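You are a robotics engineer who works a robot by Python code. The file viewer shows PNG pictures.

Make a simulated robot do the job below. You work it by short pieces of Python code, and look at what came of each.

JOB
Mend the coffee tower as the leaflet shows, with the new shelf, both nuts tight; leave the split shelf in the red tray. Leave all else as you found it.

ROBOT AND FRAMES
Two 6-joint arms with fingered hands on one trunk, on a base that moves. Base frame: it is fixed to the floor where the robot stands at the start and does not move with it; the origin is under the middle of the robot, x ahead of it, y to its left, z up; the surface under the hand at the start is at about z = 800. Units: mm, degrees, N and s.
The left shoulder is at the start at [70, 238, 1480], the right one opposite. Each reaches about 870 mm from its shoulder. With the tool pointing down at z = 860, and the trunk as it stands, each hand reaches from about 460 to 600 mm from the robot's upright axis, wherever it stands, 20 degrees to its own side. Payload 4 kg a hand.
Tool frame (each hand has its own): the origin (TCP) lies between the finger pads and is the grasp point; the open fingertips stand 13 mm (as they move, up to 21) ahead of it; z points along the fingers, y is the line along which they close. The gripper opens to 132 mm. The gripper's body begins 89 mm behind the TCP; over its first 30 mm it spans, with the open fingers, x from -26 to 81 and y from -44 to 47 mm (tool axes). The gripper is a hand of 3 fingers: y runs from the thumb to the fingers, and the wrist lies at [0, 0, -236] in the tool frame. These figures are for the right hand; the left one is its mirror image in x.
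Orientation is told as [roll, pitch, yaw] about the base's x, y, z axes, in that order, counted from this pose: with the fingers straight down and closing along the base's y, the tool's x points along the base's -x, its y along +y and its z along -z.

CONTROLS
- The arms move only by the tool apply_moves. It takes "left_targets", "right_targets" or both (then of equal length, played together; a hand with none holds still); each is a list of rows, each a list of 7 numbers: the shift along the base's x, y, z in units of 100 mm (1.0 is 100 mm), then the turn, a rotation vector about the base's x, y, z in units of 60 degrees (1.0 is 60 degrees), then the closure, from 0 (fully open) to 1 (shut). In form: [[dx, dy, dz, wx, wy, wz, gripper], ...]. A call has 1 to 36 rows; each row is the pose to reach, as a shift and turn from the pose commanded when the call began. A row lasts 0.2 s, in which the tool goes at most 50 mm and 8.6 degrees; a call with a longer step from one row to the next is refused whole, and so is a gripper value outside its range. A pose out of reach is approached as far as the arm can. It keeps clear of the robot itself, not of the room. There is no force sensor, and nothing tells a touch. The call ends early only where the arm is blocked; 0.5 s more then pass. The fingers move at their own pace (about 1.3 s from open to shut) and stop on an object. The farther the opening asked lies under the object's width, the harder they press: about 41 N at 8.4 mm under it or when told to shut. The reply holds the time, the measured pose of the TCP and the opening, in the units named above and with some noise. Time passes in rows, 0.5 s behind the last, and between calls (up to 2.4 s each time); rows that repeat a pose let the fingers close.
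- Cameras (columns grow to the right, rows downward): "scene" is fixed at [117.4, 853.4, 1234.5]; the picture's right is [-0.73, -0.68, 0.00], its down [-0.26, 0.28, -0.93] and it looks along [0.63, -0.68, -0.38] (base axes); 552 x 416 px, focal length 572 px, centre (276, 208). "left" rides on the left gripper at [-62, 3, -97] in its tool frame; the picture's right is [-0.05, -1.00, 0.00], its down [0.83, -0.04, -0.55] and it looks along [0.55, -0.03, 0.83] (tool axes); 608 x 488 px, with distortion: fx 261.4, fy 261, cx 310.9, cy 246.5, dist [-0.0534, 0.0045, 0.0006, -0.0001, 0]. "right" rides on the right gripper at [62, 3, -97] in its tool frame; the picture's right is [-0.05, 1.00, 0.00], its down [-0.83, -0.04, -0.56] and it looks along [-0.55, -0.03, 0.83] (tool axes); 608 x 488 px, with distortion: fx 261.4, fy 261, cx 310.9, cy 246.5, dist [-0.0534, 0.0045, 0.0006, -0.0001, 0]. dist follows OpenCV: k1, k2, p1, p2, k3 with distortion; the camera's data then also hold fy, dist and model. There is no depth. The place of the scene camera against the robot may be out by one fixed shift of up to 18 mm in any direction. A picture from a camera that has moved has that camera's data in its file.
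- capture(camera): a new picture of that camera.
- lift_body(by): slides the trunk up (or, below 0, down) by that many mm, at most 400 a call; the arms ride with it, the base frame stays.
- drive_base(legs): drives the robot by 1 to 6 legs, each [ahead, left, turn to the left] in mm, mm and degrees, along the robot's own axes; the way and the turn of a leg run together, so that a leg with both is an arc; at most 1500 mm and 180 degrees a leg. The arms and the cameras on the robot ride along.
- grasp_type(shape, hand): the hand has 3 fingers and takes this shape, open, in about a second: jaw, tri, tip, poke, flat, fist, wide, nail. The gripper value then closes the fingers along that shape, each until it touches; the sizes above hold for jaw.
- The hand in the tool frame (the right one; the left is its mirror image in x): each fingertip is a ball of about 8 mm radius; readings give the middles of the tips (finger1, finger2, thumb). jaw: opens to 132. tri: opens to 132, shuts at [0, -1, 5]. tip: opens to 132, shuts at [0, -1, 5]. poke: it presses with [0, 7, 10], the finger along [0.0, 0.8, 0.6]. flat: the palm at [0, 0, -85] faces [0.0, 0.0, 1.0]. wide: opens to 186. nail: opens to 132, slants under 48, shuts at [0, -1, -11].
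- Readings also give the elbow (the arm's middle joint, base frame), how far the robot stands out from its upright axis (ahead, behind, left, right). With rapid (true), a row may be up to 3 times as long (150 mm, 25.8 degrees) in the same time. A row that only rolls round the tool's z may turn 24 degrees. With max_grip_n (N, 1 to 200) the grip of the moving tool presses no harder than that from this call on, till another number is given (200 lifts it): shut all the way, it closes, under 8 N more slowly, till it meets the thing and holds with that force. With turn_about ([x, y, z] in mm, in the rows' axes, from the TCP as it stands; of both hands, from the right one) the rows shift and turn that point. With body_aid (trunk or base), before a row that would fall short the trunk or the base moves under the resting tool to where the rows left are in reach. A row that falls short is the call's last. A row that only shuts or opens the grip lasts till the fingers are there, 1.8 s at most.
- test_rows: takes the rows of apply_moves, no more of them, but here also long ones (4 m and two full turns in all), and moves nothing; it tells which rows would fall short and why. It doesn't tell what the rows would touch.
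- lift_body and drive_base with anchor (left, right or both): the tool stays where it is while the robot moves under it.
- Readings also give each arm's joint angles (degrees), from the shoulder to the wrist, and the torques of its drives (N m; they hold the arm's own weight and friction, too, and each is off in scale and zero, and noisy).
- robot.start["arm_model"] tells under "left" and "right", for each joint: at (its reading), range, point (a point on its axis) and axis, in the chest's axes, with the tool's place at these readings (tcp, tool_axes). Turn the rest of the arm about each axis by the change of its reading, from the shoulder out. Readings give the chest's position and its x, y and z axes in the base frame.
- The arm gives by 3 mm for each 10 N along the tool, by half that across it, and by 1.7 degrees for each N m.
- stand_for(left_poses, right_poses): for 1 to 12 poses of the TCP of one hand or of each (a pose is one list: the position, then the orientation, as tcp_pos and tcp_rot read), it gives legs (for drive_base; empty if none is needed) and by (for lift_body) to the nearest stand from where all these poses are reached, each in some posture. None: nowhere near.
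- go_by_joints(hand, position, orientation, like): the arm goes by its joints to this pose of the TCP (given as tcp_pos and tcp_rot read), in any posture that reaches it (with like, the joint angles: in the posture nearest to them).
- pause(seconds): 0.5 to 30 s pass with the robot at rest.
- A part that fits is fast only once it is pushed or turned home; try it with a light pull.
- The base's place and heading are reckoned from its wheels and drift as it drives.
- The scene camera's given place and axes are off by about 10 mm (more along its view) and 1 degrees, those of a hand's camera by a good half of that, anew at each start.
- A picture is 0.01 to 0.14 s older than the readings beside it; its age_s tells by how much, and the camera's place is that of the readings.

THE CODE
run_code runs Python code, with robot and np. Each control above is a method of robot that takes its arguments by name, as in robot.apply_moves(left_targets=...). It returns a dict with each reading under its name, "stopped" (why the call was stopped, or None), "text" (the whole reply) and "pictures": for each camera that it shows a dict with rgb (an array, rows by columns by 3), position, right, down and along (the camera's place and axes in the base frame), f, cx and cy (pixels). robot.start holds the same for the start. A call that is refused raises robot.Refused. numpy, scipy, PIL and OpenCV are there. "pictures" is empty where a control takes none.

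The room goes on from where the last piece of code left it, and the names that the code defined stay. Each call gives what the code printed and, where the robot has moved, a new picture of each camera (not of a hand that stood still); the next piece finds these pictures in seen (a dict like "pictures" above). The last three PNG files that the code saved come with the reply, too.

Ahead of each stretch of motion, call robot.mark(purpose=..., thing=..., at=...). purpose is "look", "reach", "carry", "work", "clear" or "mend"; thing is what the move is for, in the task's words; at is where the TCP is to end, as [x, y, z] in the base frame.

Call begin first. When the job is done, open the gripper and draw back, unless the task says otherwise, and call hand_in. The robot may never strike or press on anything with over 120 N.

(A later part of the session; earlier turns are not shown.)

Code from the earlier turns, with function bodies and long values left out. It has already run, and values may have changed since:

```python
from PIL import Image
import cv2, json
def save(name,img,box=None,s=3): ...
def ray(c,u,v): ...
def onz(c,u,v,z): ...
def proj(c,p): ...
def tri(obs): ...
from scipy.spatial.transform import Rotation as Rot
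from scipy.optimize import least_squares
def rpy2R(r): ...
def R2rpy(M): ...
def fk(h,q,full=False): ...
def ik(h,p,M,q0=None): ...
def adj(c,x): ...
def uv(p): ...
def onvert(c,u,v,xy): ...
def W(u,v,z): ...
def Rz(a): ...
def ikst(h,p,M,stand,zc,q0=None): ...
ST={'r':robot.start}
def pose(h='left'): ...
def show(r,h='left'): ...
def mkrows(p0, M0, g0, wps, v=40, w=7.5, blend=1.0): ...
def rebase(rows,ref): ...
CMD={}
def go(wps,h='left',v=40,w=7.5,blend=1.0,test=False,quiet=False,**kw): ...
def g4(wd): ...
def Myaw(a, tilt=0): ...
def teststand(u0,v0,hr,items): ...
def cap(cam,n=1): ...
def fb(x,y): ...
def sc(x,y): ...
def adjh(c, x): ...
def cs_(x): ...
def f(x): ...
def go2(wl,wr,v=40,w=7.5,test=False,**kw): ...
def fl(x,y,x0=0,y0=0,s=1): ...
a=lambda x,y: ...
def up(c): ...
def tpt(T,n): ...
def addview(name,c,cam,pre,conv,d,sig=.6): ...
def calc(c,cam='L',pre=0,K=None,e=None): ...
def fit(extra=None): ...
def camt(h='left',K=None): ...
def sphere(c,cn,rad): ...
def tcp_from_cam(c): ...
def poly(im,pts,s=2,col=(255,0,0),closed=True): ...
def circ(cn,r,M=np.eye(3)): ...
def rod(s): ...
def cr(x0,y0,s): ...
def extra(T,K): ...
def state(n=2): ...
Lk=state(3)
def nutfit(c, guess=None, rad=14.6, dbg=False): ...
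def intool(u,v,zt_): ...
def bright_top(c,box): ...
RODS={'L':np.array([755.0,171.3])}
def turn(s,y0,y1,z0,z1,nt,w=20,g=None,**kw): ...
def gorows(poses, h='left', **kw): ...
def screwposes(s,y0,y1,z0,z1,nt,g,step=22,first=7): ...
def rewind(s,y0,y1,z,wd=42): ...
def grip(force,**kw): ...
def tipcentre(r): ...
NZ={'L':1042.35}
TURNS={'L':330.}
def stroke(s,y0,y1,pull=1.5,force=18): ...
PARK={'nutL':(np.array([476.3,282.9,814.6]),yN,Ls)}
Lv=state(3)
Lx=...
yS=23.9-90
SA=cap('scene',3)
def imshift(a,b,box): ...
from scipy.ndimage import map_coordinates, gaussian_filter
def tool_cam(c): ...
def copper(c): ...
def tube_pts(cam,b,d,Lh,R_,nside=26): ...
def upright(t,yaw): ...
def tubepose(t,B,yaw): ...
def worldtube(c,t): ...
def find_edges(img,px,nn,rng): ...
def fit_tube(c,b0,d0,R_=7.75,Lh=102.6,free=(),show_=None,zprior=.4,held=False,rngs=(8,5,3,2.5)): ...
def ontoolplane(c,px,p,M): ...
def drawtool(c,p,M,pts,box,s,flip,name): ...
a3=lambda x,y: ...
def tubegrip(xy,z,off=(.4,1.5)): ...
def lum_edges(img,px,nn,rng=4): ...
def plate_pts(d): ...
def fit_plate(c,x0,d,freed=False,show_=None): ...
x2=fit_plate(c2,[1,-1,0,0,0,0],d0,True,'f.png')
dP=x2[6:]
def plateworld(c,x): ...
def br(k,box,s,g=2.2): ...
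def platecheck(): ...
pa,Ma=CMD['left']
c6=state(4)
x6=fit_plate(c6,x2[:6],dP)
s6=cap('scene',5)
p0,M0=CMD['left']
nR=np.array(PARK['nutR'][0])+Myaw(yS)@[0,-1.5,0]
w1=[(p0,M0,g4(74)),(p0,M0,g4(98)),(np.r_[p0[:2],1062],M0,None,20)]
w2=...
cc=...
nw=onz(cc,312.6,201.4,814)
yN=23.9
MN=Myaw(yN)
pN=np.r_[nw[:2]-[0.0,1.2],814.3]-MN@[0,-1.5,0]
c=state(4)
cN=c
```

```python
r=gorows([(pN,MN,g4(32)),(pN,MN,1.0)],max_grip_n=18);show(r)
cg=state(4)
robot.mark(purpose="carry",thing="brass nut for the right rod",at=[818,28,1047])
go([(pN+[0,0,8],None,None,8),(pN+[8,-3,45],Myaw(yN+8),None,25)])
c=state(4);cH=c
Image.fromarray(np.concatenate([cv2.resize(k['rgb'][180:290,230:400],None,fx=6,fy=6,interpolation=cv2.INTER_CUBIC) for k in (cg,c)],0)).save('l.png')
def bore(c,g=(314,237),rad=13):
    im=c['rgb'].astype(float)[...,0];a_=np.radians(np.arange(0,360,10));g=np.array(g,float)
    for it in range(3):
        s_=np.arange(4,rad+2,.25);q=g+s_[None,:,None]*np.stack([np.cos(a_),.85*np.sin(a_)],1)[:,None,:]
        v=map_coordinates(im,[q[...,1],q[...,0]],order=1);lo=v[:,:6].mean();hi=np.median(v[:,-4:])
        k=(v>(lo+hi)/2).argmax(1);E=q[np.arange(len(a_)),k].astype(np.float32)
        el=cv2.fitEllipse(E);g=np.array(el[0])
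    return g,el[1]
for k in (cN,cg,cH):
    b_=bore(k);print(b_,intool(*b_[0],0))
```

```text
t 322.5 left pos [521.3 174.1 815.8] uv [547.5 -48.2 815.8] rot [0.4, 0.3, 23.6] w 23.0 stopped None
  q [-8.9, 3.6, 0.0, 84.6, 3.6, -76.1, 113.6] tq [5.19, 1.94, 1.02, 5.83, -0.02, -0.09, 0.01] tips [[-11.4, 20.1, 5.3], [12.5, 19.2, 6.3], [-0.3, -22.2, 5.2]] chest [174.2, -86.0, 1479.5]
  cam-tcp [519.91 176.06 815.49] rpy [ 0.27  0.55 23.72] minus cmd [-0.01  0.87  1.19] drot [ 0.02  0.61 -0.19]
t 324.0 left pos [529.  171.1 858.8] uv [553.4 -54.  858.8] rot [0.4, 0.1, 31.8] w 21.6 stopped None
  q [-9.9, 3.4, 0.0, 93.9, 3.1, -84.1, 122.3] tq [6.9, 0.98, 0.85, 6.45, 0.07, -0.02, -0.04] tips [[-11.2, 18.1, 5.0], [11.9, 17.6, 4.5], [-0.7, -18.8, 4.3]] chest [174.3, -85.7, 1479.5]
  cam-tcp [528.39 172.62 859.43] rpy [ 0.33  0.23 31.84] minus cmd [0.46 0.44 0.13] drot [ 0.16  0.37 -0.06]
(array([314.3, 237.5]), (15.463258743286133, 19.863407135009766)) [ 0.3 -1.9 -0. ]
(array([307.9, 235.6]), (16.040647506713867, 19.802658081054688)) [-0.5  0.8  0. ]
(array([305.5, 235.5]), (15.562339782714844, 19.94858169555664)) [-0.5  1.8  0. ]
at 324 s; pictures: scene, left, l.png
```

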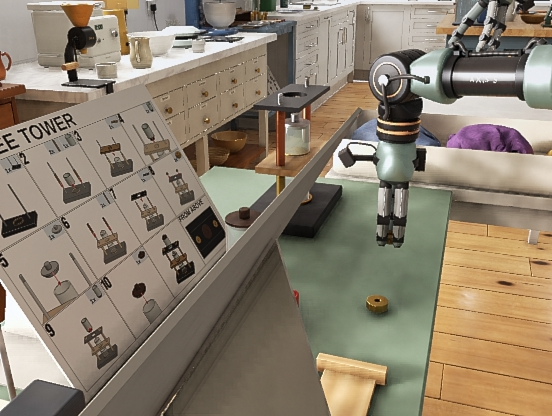

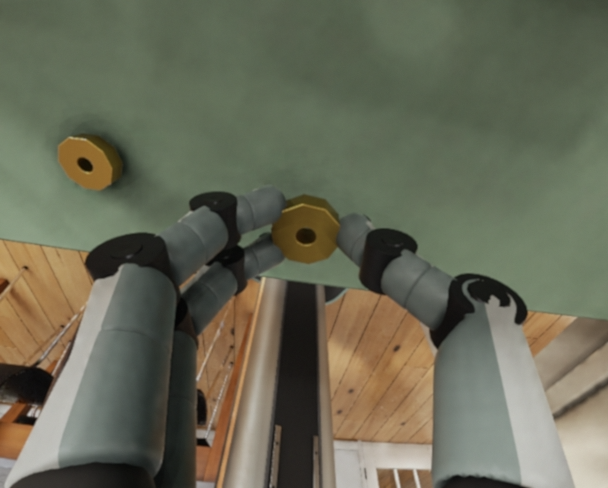

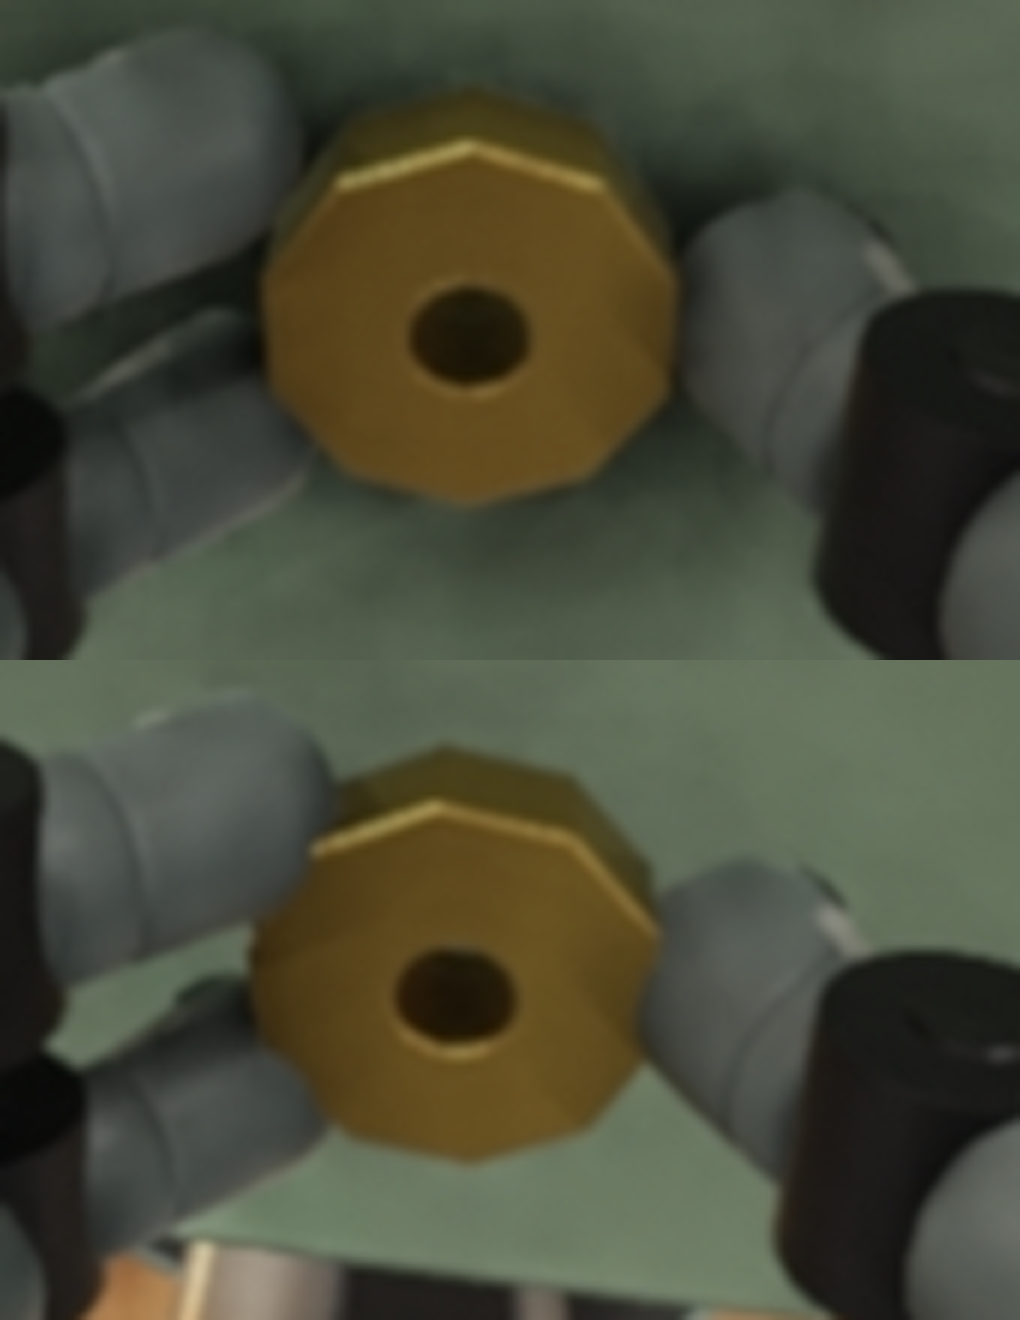

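```python
def nutpnp(top,bot,bore_,x0,fixed=None):
    # top/bot: {vertex index: pixel}; vertex k at angle phi+180+36k (k>0 toward image right)
    cam=camt()
    def pts(x):
        R=Rot.from_rotvec(np.radians([x[3],x[4],0])).as_matrix();rad,h=(x[6],x[7])
        f_=lambda k,z:x[:3]+R@[rad*np.cos(np.radians(180+36*k+x[5])),rad*np.sin(np.radians(180+36*k+x[5])),z]
        return [f_(k,0) for k in top]+[f_(k,h) for k in bot]+[x[:3]]
    ob=np.array(list(top.values())+list(bot.values())+[bore_])
    def res(x):
        r=(proj(cam,pts(x))-ob).ravel()/.3
        if fixed is None: return np.r_[r,(x[2]-x0[2])/.05,x[3]/.4,x[4]/.4]
        return np.r_[r,(x[6]-fixed[0])/.01,(x[7]-fixed[1])/.01]
    o=least_squares(res,np.array(x0,float));x=o.x
    with np.printoptions(precision=2): print('nut',x,'rms',round(np.sqrt(np.mean((o.fun[:ob.size]*.3)**2)),2),'sd',np.sqrt(np.diag(np.linalg.inv(o.jac.T@o.jac)))[:5])
    return x
q=cr(230,180,6);Q=lambda d:{k:q(v[0],v[1]-660) for k,v in d.items()}
xn0=nutpnp(Q({0:(515,816),1:(648,860),2:(721,958),3:(708,1068),4:(626,1150),5:(503,1177),-4:(382,1140),-3:(305,1052),-2:(302,948),-1:(382,854)}),Q({0:(517,757),1:(642,800),-1:(388,795)}),bore(cN)[0],[0,-2,0.3,0,0,0,15,10])
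xnH=nutpnp(Q({0:(436,802),1:(573,833),2:(662,935),4:(590,1132),5:(470,1166),-4:(347,1138),-2:(248,958),-1:(308,851)}),Q({0:(447,743),1:(575,775),2:(654,868)}),bore(cH)[0],[0,2,0.3,0,0,0,15,10],xn0[6:])
```

```text
nut [ 0.63 -1.97  0.3   0.72 -0.84 -1.49 15.02  8.69] rms 0.36 sd [0.05 0.04 0.05 0.3  0.3 ]
nut [-0.21  1.78  0.09  1.76 -1.79 -7.   15.02  8.69] rms 0.46 sd [0.17 0.04 0.3  0.46 0.42]
at 324 s; pictures: none, as the robot has not moved
```

```python
nb=np.array([-.6,1.55,0]);yA=66;MA=Myaw(yA)
pH=np.r_[RODS['R']+[-.2,.2],1076]-MA@nb
wp=[((630,150,985),Myaw(yN+24),None),((728,112,1074),Myaw(yA-6),None),((790,55,1080),MA,None),(pH,MA,None,20)]
if go(wp,test=True):
    go(wp)
    c=state(6);cH1=c;cc=calc(c);print(bore(c,(305.5,235.5)))
    im=cv2.resize(c['rgb'][150:280,240:380],None,fx=7,fy=7,interpolation=cv2.INTER_CUBIC)
    p,M=tcp_from_cam(c);ax=p+M@(nb+[0,0,14]);print(ax)
    a_=np.linspace(0,2*np.pi,24)
    for z,rad,col in((1024.3,4.8,(0,255,255)),(1041.3,4,(255,0,255))):
        for qq in proj(cc,np.stack([ax[0]+rad*np.cos(a_),ax[1]+rad*np.sin(a_),a_*0+z],1)): cv2.circle(im,tuple(((qq-[240,150]+.5)*7-.5).round().astype(int).tolist()),1,col,-1)
    Image.fromarray(im).save('l.png')
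    s=cap('scene',6);save('s.png',s['rgb'],(280,45,335,105),14)
    rr=cap('right',6);save('r.png',up(rr),(210,115,275,185),12)
```

```text
14 every row is in reach
left fingertips at the last pose, as now bent (base frame): [[808.0, 46.0, 1071.0], [798.0, 24.0, 1071.0], [837.0, 20.0, 1072.0]]
t 327.8 left pos [ 819.6   28.7 1074.7] uv [ 763.1 -300.5 1074.7] rot [0.0, 0.0, 65.9] w 21.6 stopped None
  q [50.4, -12.5, 0.0, 46.2, -8.0, -97.1, 164.8] tq [18.41, -1.87, 0.89, 7.24, 0.04, -0.08, -0.04] tips [[-11.2, 18.1, 5.0], [11.9, 17.6, 4.5], [-0.7, -18.8, 4.3]] chest [175.5, -86.5, 1479.2]
  cam-tcp [ 817.54   29.17 1076.27] rpy [ 0.1   0.07 65.83] minus cmd [-1.43  1.95  0.27] drot [-0.02  0.12 -0.17]
(array([306.3, 235.5]), (15.866861343383789, 19.890844345092773))
[ 816.3   30.4 1062.3]
at 328 s; pictures: scene, left, l.png, s.png, r.png
```

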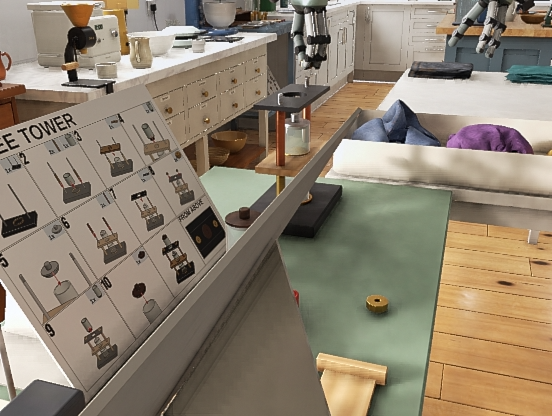

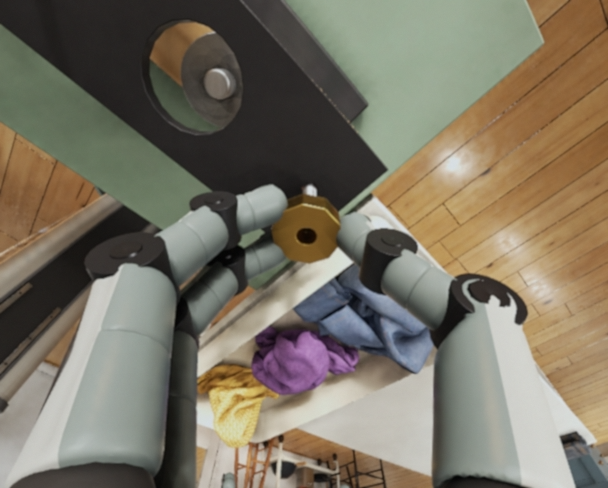

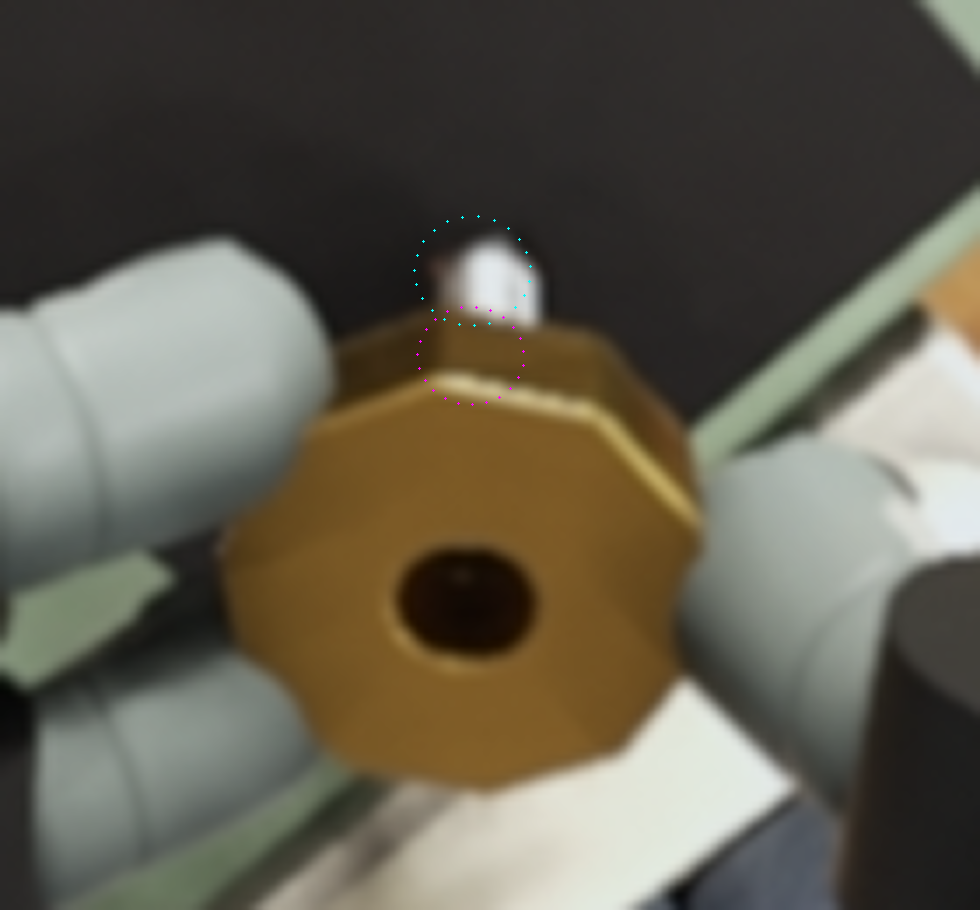

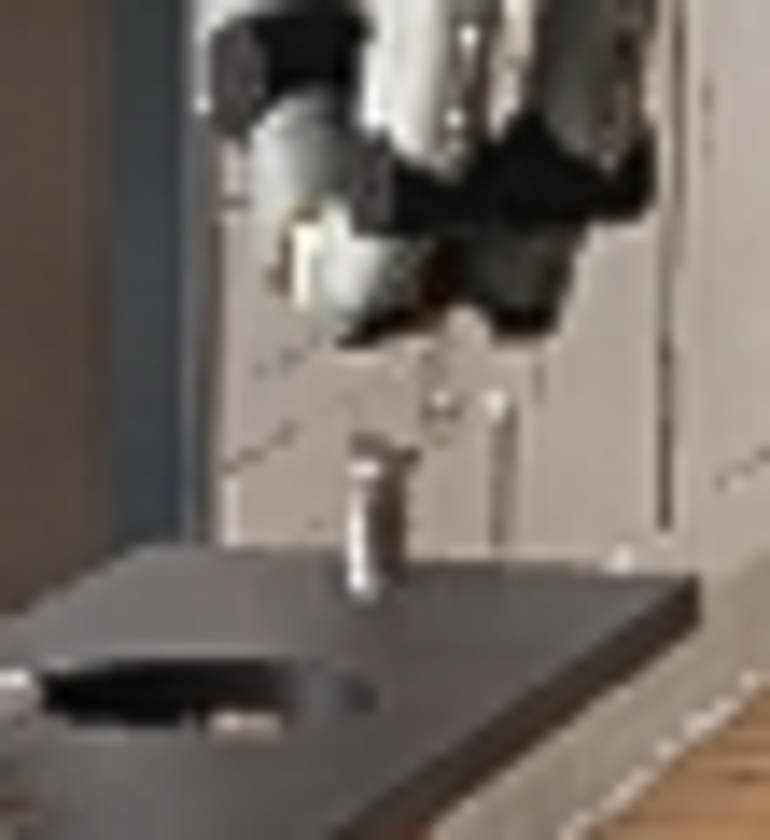

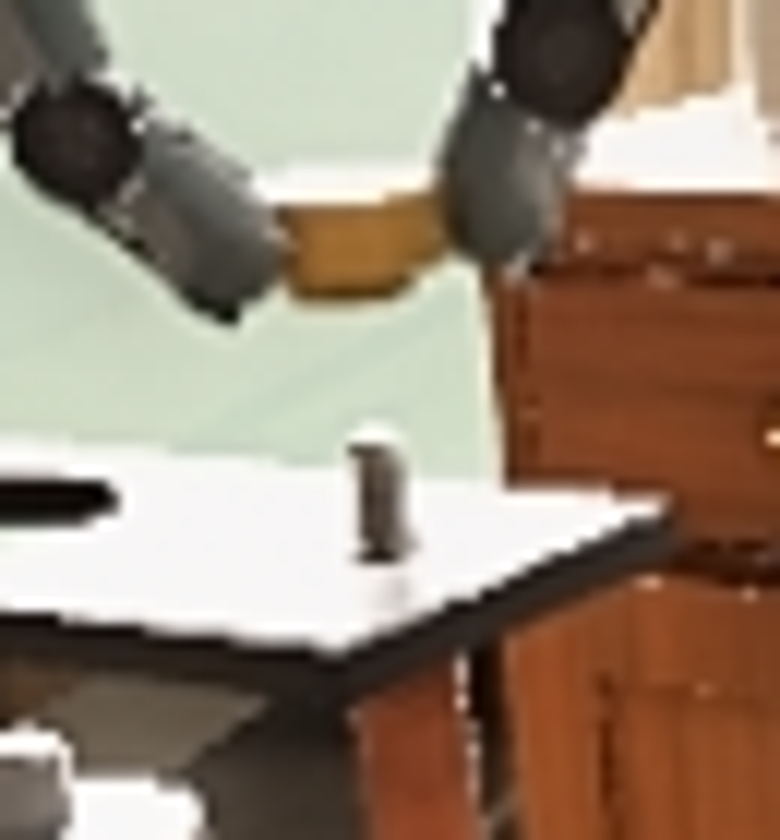

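```python
def plate_pts2(d,campos):
    L,Wd,Rb,hs,rs,th=d;P=[];N=[]
    def add(p,n):
        p=np.array(p,float);n=np.array(n,float)
        if (campos-p)@n>0: p[2]=th
        P.append(p);N.append(n)
    for x in np.linspace(-L/2+3,L/2-3,50):
        for sg in(1,-1): add([x,sg*Wd/2,0],[0,sg,0])
    for y in np.linspace(-37,37,20):
        for sg in(1,-1): add([sg*L/2,y,0],[sg,0,0])
    for a_ in np.radians(np.arange(0,360,8)): add([Rb*np.cos(a_),Rb*np.sin(a_),0],[-np.cos(a_),-np.sin(a_),0])
    return np.array(P),np.array(N)
FM=np.zeros((488,608),np.uint8)
cv2.fillPoly(FM,[np.array([(0,488),(60,260),(110,225),(160,205),(200,183),(275,178),(300,186),(345,200),(372,206),(415,222),(470,255),(545,275),(590,488)])],1)
PW0=np.array([786.0,99.8,1024.1]);MW0=rpy2R([0.3,-0.3,-66.1])
def fit_plate2(c,show_=None):
    p,M=tcp_from_cam(c);cam=camt();t0=M.T@(PW0-p);R0=M.T@MW0
    P0,N0=plate_pts2(dP,R0.T@(cam['position']-t0))
    def geo(x):
        R=Rot.from_rotvec(np.radians(x[3:6])).as_matrix()@R0;return P0@R.T+t0+x[:3],N0@R.T,np.cross(N0,[0,0,1])@R.T
    x=np.zeros(6)
    for rng in (8,5,3,3):
        P,N,T=geo(x);px=proj(cam,P);tt=proj(cam,P+T*.3)-px;tt/=np.linalg.norm(tt,axis=1)[:,None]
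        nn=proj(cam,P+N*.3)-px;nn-=tt*(nn*tt).sum(1)[:,None];nn/=np.linalg.norm(nn,axis=1)[:,None]
        E,ok=lum_edges(c['rgb'],px,nn,rng)
        ins=(px[:,0]>5)&(px[:,0]<602)&(px[:,1]>5)&(px[:,1]<482)&((P-cam['position'])@cam['along']>30)
        ok&=ins;ok[ins]&=FM[px[ins,1].astype(int),px[ins,0].astype(int)]==0
        def f_(y):
            r=((proj(cam,geo(y)[0])-E)*nn).sum(1)[ok]/.4
            return np.r_[np.sign(r)*np.sqrt(np.log1p(r*r)),y[3]/.3,y[4]/.3,y[2]/1.5]
        x=least_squares(f_,x).x
    res=((proj(cam,geo(x)[0])-E)*nn).sum(1)[ok]
    R=Rot.from_rotvec(np.radians(x[3:6])).as_matrix()@R0;t=t0+x[:3]
    with np.printoptions(precision=2): print('plate d',x,'inl',(abs(res)<.6).sum(),'/',ok.sum(),'holes(tool) L',t+R@[78.2,0,0],'R',t+R@[-78.2,0,0])
    if show_:
        im=cv2.resize(c['rgb'],None,fx=2,fy=2,interpolation=cv2.INTER_CUBIC)
        for qq in proj(cam,geo(x)[0])[ok]: cv2.circle(im,tuple(((qq+.5)*2-.5).round().astype(int).tolist()),2,(0,255,255),-1)
        Image.fromarray(im[:700]).save(show_)
    return t,R
t_,R_=fit_plate2(cH1,'f.png')
pa,Ma=CMD['left']
pb=np.r_[pa[:2]+[.4,-1.2],1058]
go([(pb,None,None,8)],blend=.6)
c=state(6);cH2=c;t_,R_=fit_plate2(c,'g.png');b_=bore(c,(306,235.5));print(intool(*b_[0],0))
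rr=cap('right',6);save('r.png',up(rr),(210,115,275,185),12)
```

```text
plate d [-0.75  1.32  0.16 -0.77  0.31 -0.01] inl 95 / 98 holes(tool) L [-104.58  117.11   52.32] R [-0.09  0.73 52.43]
t 329.1 left pos [ 819.7   27.2 1057.1] uv [ 762.6 -301.9 1057.1] rot [0.0, -0.1, 65.9] w 21.6 stopped None
  q [50.9, -12.3, 0.0, 42.0, -7.8, -93.4, 165.3] tq [19.36, -1.69, 0.86, 6.73, 0.17, 0.03, -0.02] tips [[-11.2, 18.1, 5.0], [11.9, 17.6, 4.5], [-0.7, -18.8, 4.3]] chest [175.4, -86.4, 1479.2]
  cam-tcp [ 819.08   27.72 1056.89] rpy [ 0.11  0.09 65.89] minus cmd [-0.29  1.7  -1.11] drot [-0.04  0.14 -0.11]
plate d [-0.63  0.31  0.75 -0.5   0.33 -0.01] inl 79 / 88 holes(tool) L [-105.26  118.02   33.81] R [-0.65  1.75 33.35]
[-0.5  1.5  0. ]
at 329 s; pictures: scene, left, f.png, g.png, r.png
```

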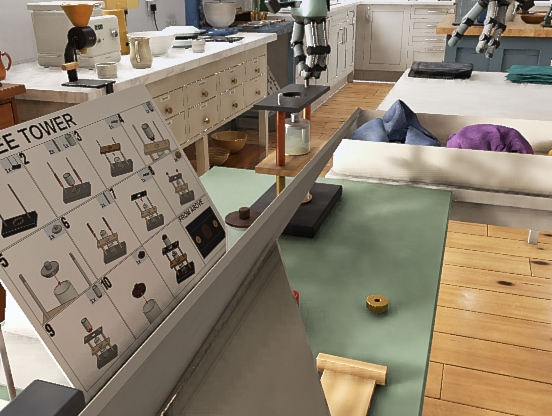

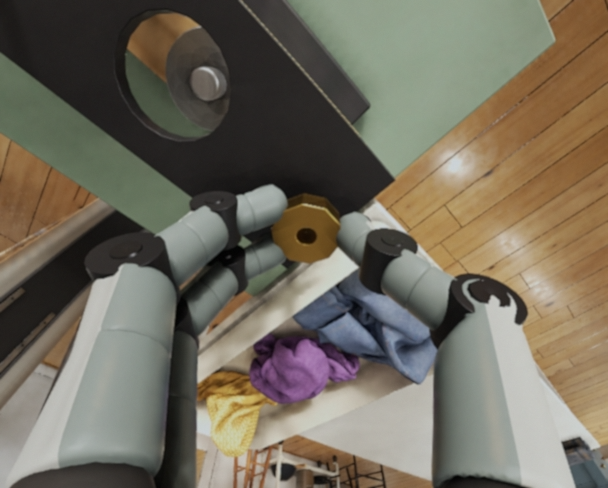

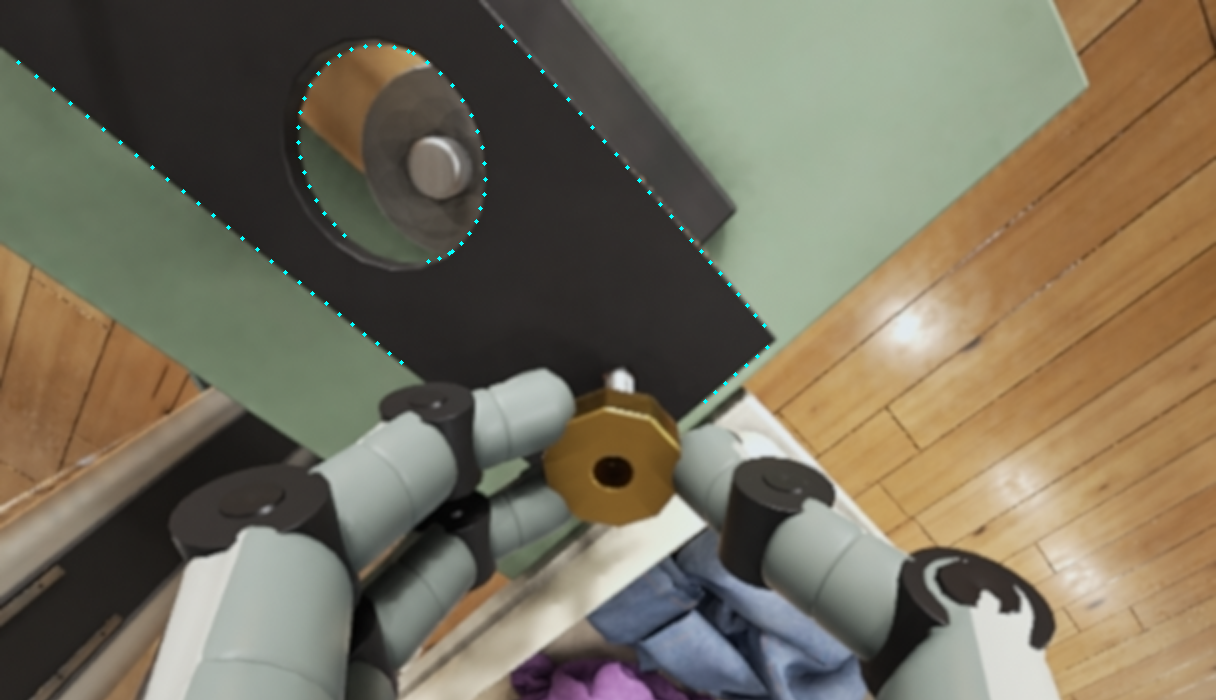

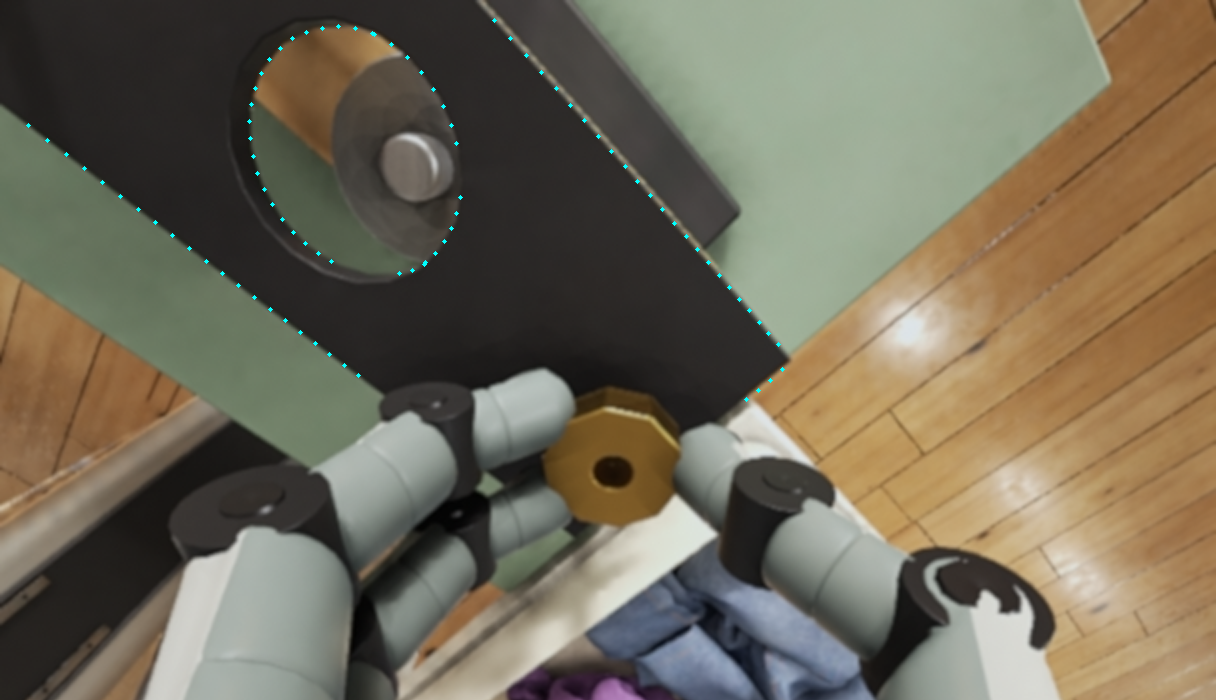

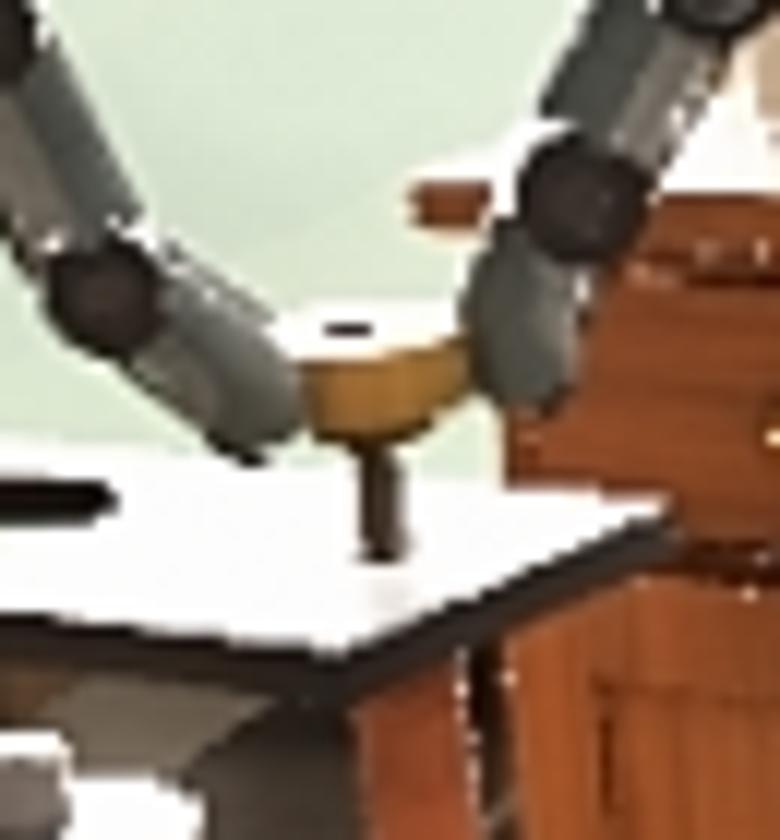

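```python
pa,Ma=CMD['left']
pb=np.r_[pa[:2]+Ma[:2,:2]@[.3,-.1],1048.5]
go([(pb,None,None,2.5)],blend=.4)
c=state(6);cH3=c;t_,R_=fit_plate2(c);b_=bore(c,(306,235.5));print(intool(*b_[0],0))
save('l.png',c['rgb'],(240,170,380,290),7)
rr=cap('right',6);save('r.png',up(rr),(210,115,275,185),12)
```

```text
t 330.3 left pos [ 818.9   26.3 1048.2] uv [ 761.5 -302.4 1048.2] rot [0.0, -0.1, 65.9] w 21.6 stopped None
  q [51.0, -12.2, 0.0, 40.3, -7.7, -91.8, 165.4] tq [19.08, -1.92, 0.94, 6.72, 0.2, 0.05, 0.03] tips [[-11.2, 18.1, 5.0], [11.9, 17.6, 4.5], [-0.7, -18.8, 4.3]] chest [175.3, -86.3, 1479.2]
  cam-tcp [ 818.58   26.95 1048.65] rpy [ 0.06  0.05 65.89] minus cmd [-0.76  1.24  0.15] drot [-0.02  0.08 -0.11]
plate d [-0.19  0.46  0.65 -0.68  0.42 -0.09] inl 75 / 87 holes(tool) L [-105.63  118.12   25.34] R [-1.18  1.72 25.1 ]
[-0.5  1.4  0. ]
at 330 s; pictures: scene, left, l.png, r.png
```

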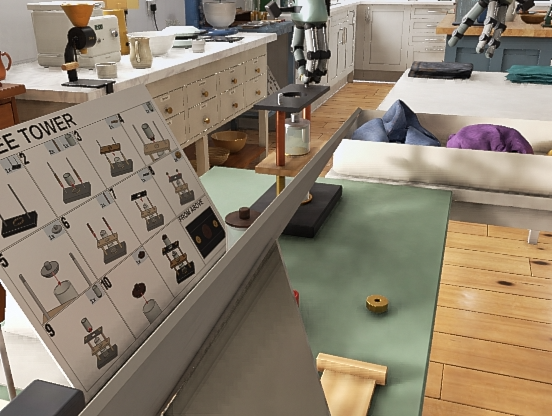

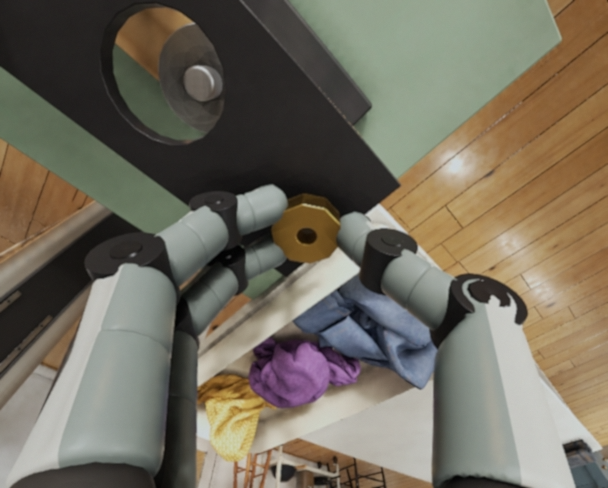

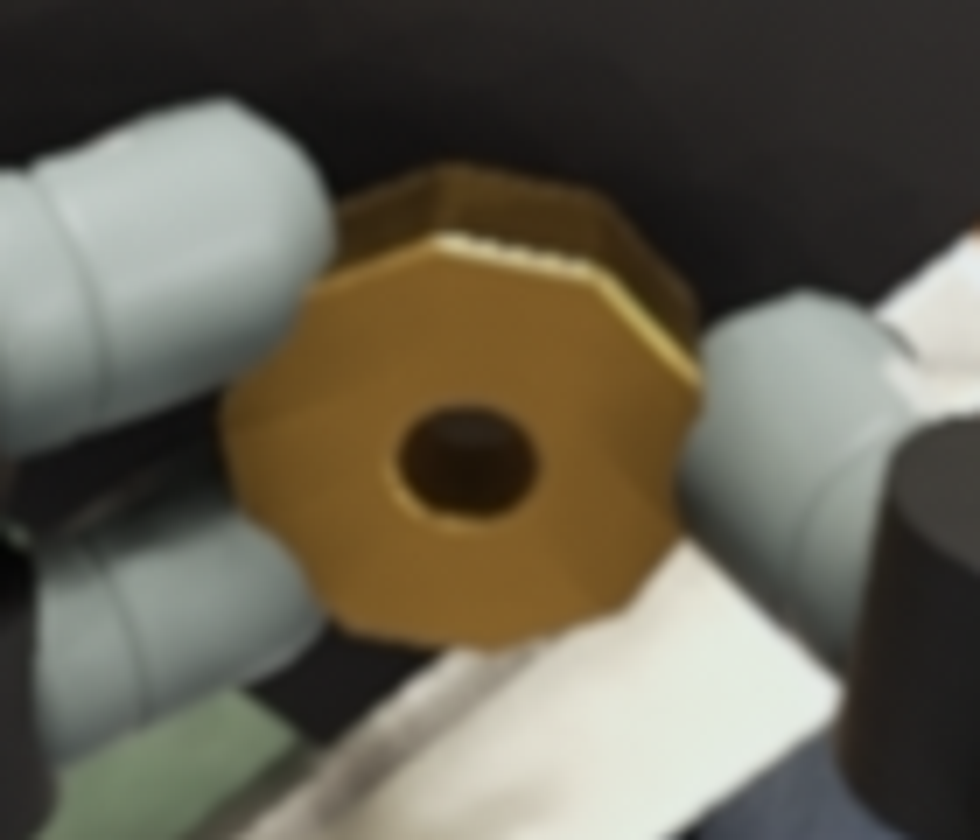

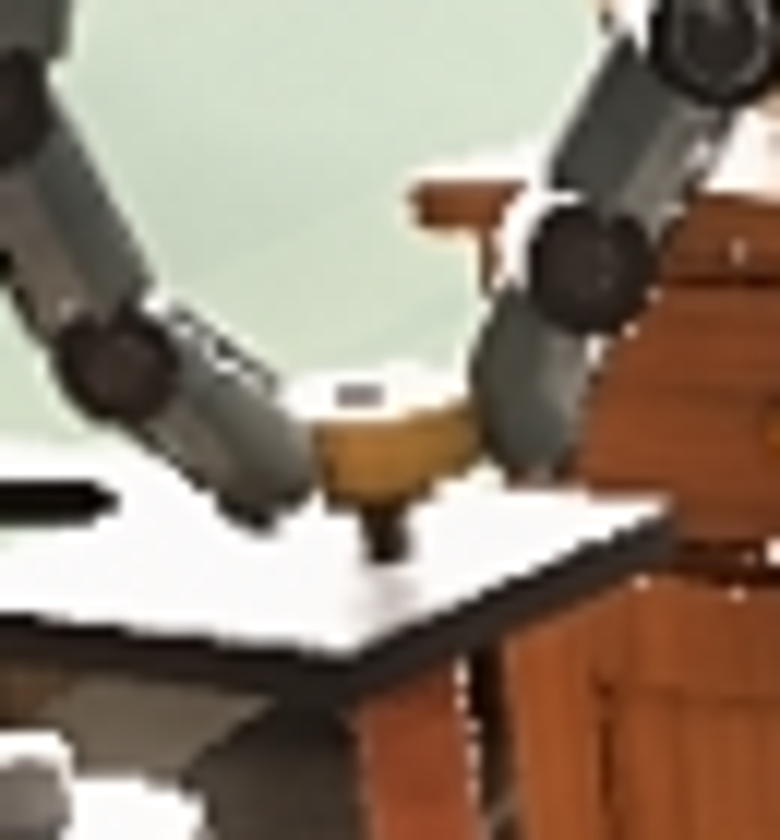

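```python
robot.mark(purpose="work",thing="brass nut on the right rod",at=[818,28,1041])
RODS['R']=np.array([818.0,27.7]);nt=(-.5,1.4)
pa,Ma=CMD['left']
ps=[(np.r_[pa[:2]+[0,.4],1046.5],Ma,1.0),(np.r_[pa[:2]+[-.1,.7],1044.8],Ma,1.0)]+screwposes('R',66,-266,1044.5,1043.3,nt,1.0,step=20)
r=gorows(ps);show(r)
c=state(6);cS=[c];t_,R_=fit_plate2(c);b_=bore(c,(306,235.5));print(intool(*b_[0],0))
save('l.png',c['rgb'],(240,170,380,290),7)
rr=cap('right',6);save('r.png',up(rr),(210,115,275,185),12)
```

```text
t 334.9 left pos [ 820.5   27.4 1043.5] uv [ 763.4 -302.  1043.5] rot [0.2, 0.3, 93.9] w 21.6 stopped None
  q [51.4, -11.8, 0.0, 38.8, -7.0, -90.7, -166.7] tq [16.83, -2.03, 0.78, 5.55, 0.12, -0.19, -0.04] tips [[-12.5, 18.1, 3.8], [12.4, 17.0, 5.3], [-0.7, -18.8, 4.3]] chest [175.7, -86.2, 1479.5]
  cam-tcp [ 820.26   28.37 1043.91] rpy [ 0.25  0.39 93.92] minus cmd [0.83 1.07 0.61] drot [-0.4   0.22 -0.08]
plate d [-0.53 -2.01 -0.49  0.15 -0.07  0.25] inl 47 / 54 holes(tool) L [-147.88   53.58   18.96] R [-0.66  0.8  18.94]
[-0.9  0.6  0. ]
at 335 s; pictures: scene, left, l.png, r.png
```

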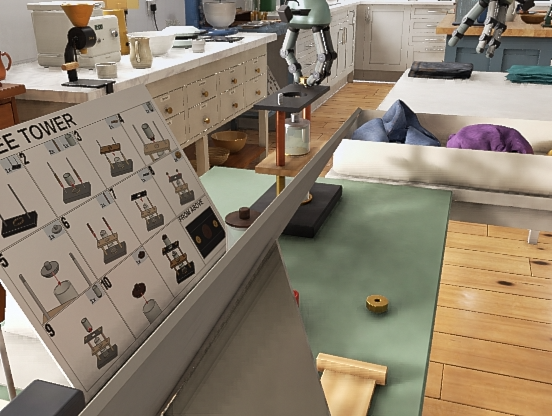

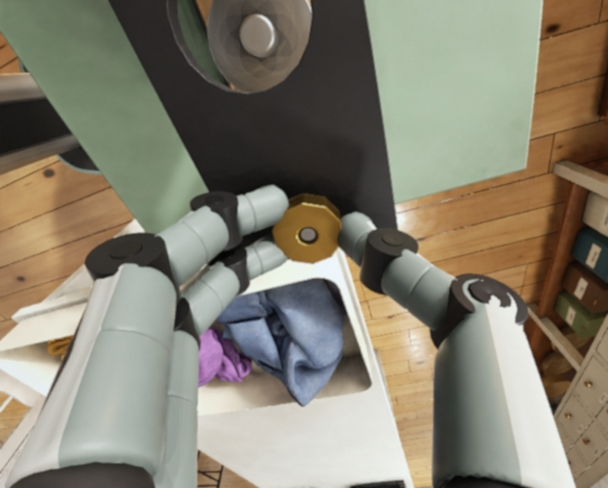

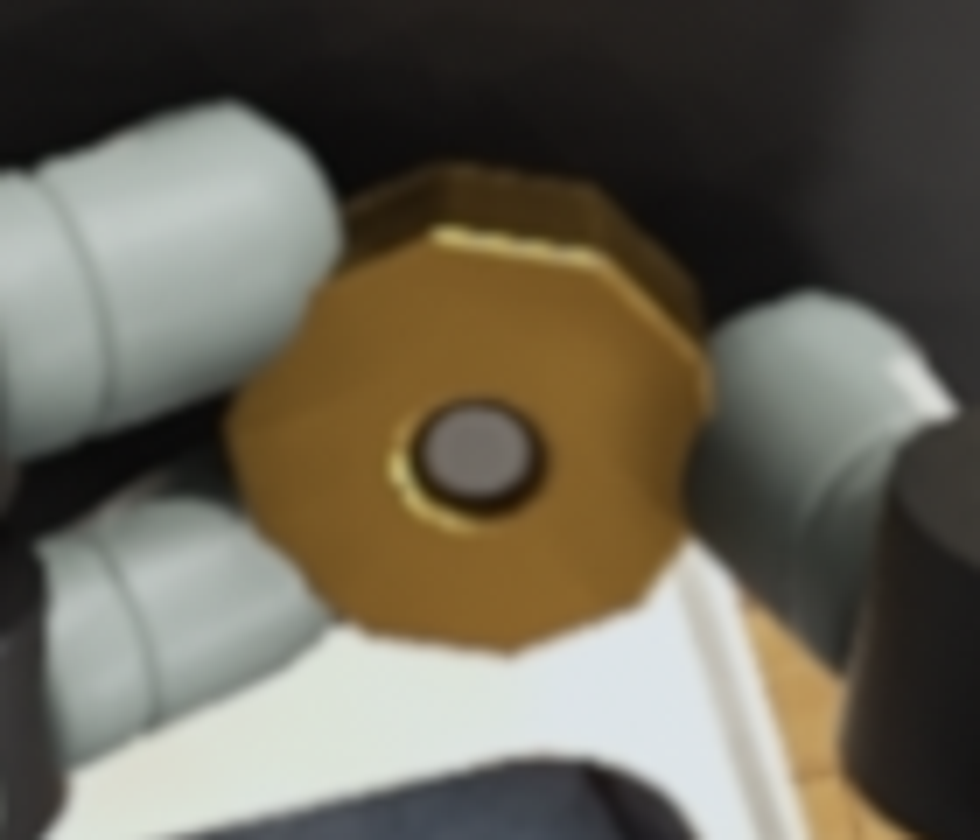

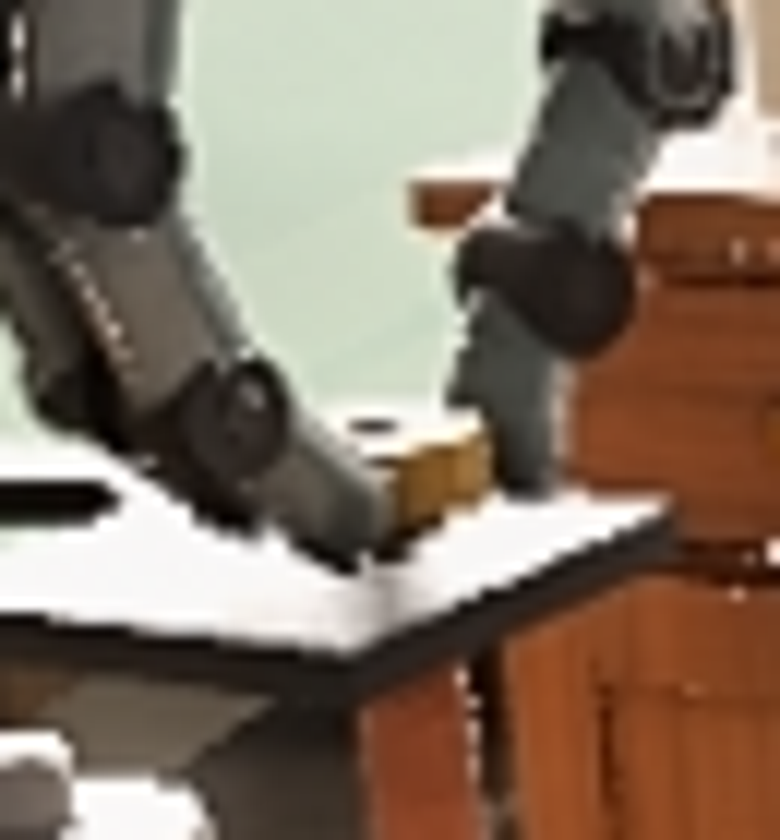

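```python
TURNS['R']=-332;NZ['R']=1042.6
def tighten(s,y0,y1,force=18,press=.5,step=20,regrip=True):
    z=NZ[s]
    if regrip:
        r=gorows([(np.r_[RODS[s],z],Myaw(y0),g4(34)),(np.r_[RODS[s],z],Myaw(y0),1.0)],max_grip_n=force)
        c,R_=tipcentre(r);print('gripped',c,round(R_,1),r['left_joint torques']);ST['nt']=np.clip(c*.7,-2,2)
        ST['c0']=cap('left',3)
    dz=1.25*(y1-y0)/360
    r=gorows(screwposes(s,y0,y1,z,z+dz-press,ST['nt'],1.0,step=step));NZ[s]+=dz;TURNS[s]+=y1-y0
    print('turned',TURNS[s],round(NZ[s],2),'yaw',r['left_tcp_rot'][2],r['left_joint torques'],tipcentre(r)[0]);c=state(4)
    Image.fromarray(np.concatenate([cv2.resize(k['rgb'][185:280,250:375],None,fx=6,fy=6,interpolation=cv2.INTER_CUBIC) for k in (ST['c0'],c)],0)).save('l.png')
    return c
rewind('R',-266,66,NZ['R'])
c=tighten('R',66,-266);cS.append(c)
Image.fromarray(np.concatenate([cv2.resize(k['rgb'][185:280,250:375],None,fx=6,fy=6,interpolation=cv2.INTER_CUBIC) for k in (Lk,Lv)],0)).save('ref.png')
for k in (Lk,Lv): print(tcp_from_cam(k)[0],R2rpy(tcp_from_cam(k)[1]))
```

```text
gripped [1.1 0.4] 21.0 [17.62, -2.98, 0.79, 6.17, 0.05, -0.88, 0.0]
turned -664 1041.45 yaw 94.1 [17.18, -3.41, 0.84, 5.92, 0.37, -0.69, -0.08] [0.4 0.4]
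  cam-tcp [ 819.21   30.4  1041.86] rpy [ 0.53  0.07 94.25] minus cmd [0.96 1.93 0.91] drot [-0.11  0.52  0.25]
[ 752.8  173.2 1044. ] [  0.5   0.  106. ]
[ 818.    29.8 1042.5] [ 0.3  0.1 95.1]
at 345 s; pictures: scene, left, l.png, ref.png
```

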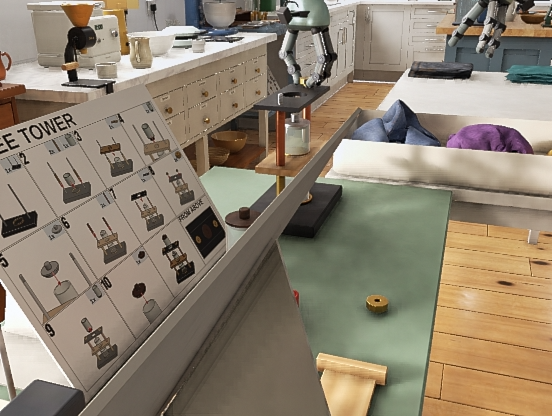

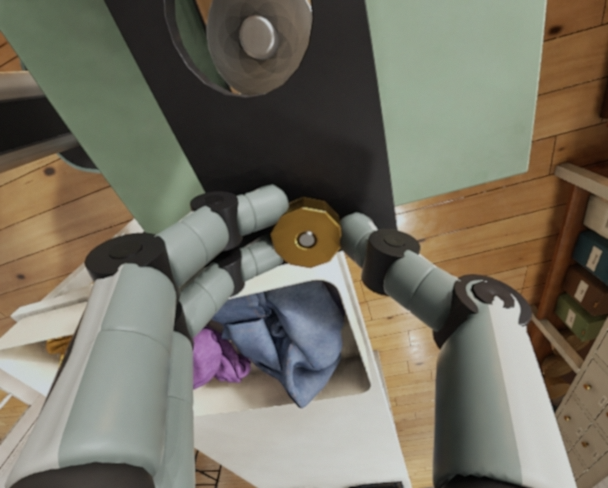

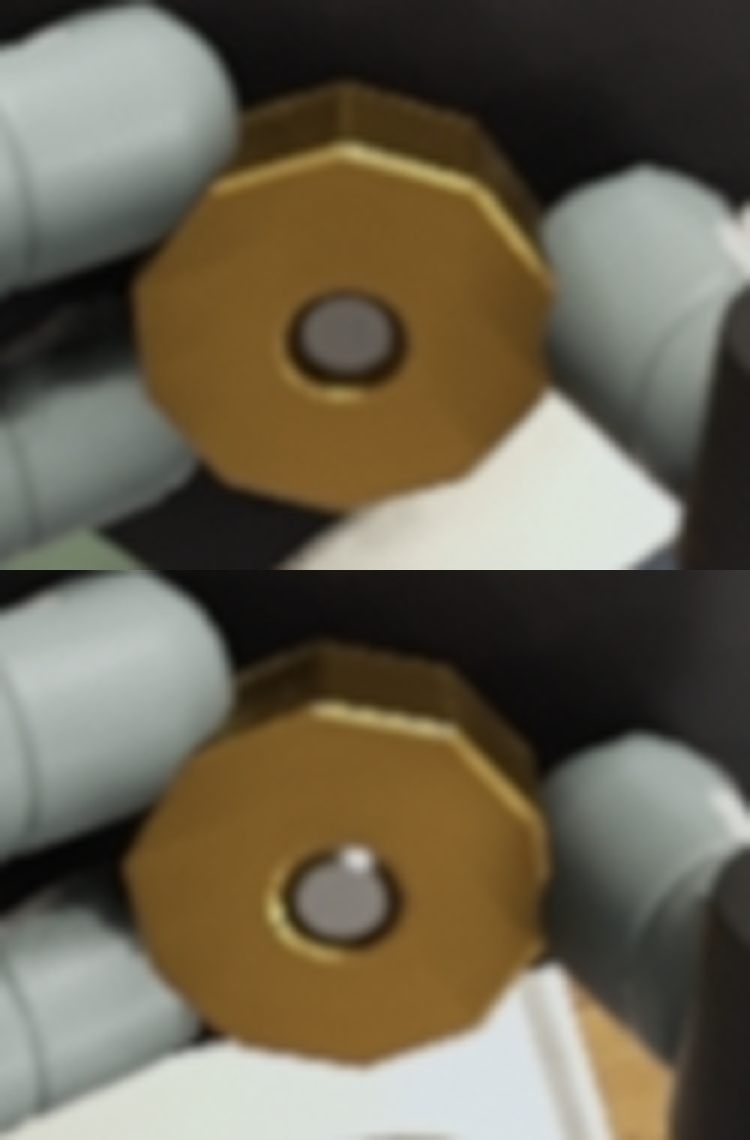

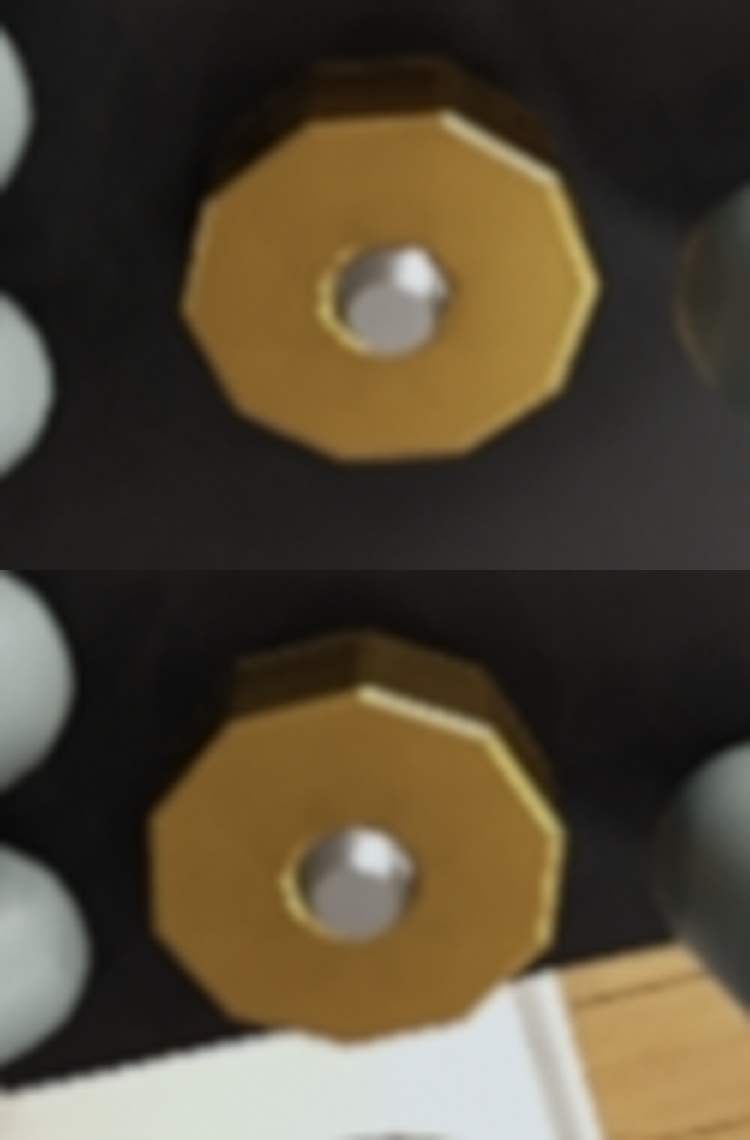

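```python
RODS['R']=np.array([818.3,28.3]);NZ['R']=1041.2
rewind('R',-266,66,NZ['R'])
c=tighten('R',66,-266,press=.2);cS.append(c)
def zoomb(k,s=16):
    im=k['rgb'].astype(float);sub=im[215:262,290:335];m=(sub[...,2]>.6*sub[...,0]);ys,xs=np.nonzero(m);x,y=int(round(xs.mean()))+290,int(round(ys.mean()))+215
    return cv2.resize(k['rgb'][y-16:y+16,x-16:x+16],None,fx=s,fy=s,interpolation=cv2.INTER_CUBIC)
Image.fromarray(np.concatenate([np.concatenate([zoomb(cS[0]),zoomb(cS[1])],1),np.concatenate([zoomb(cS[2]),zoomb(Lv)],1)],0)).save('z.png')
```

```text
gripped [-0.6 -1.8] 23.0 [19.38, -1.93, 0.94, 6.59, 0.2, 0.34, 0.0]
turned -996 1040.05 yaw 94.0 [18.08, -1.83, 1.02, 6.47, -0.14, 0.61, -0.08] [-0.1 -1.1]
  cam-tcp [ 816.6    27.65 1039.58] rpy [ 0.6   0.1  94.17] minus cmd [-0.51 -0.16 -0.27] drot [-0.14  0.59  0.17]
at 355 s; pictures: scene, l.png, z.png
```

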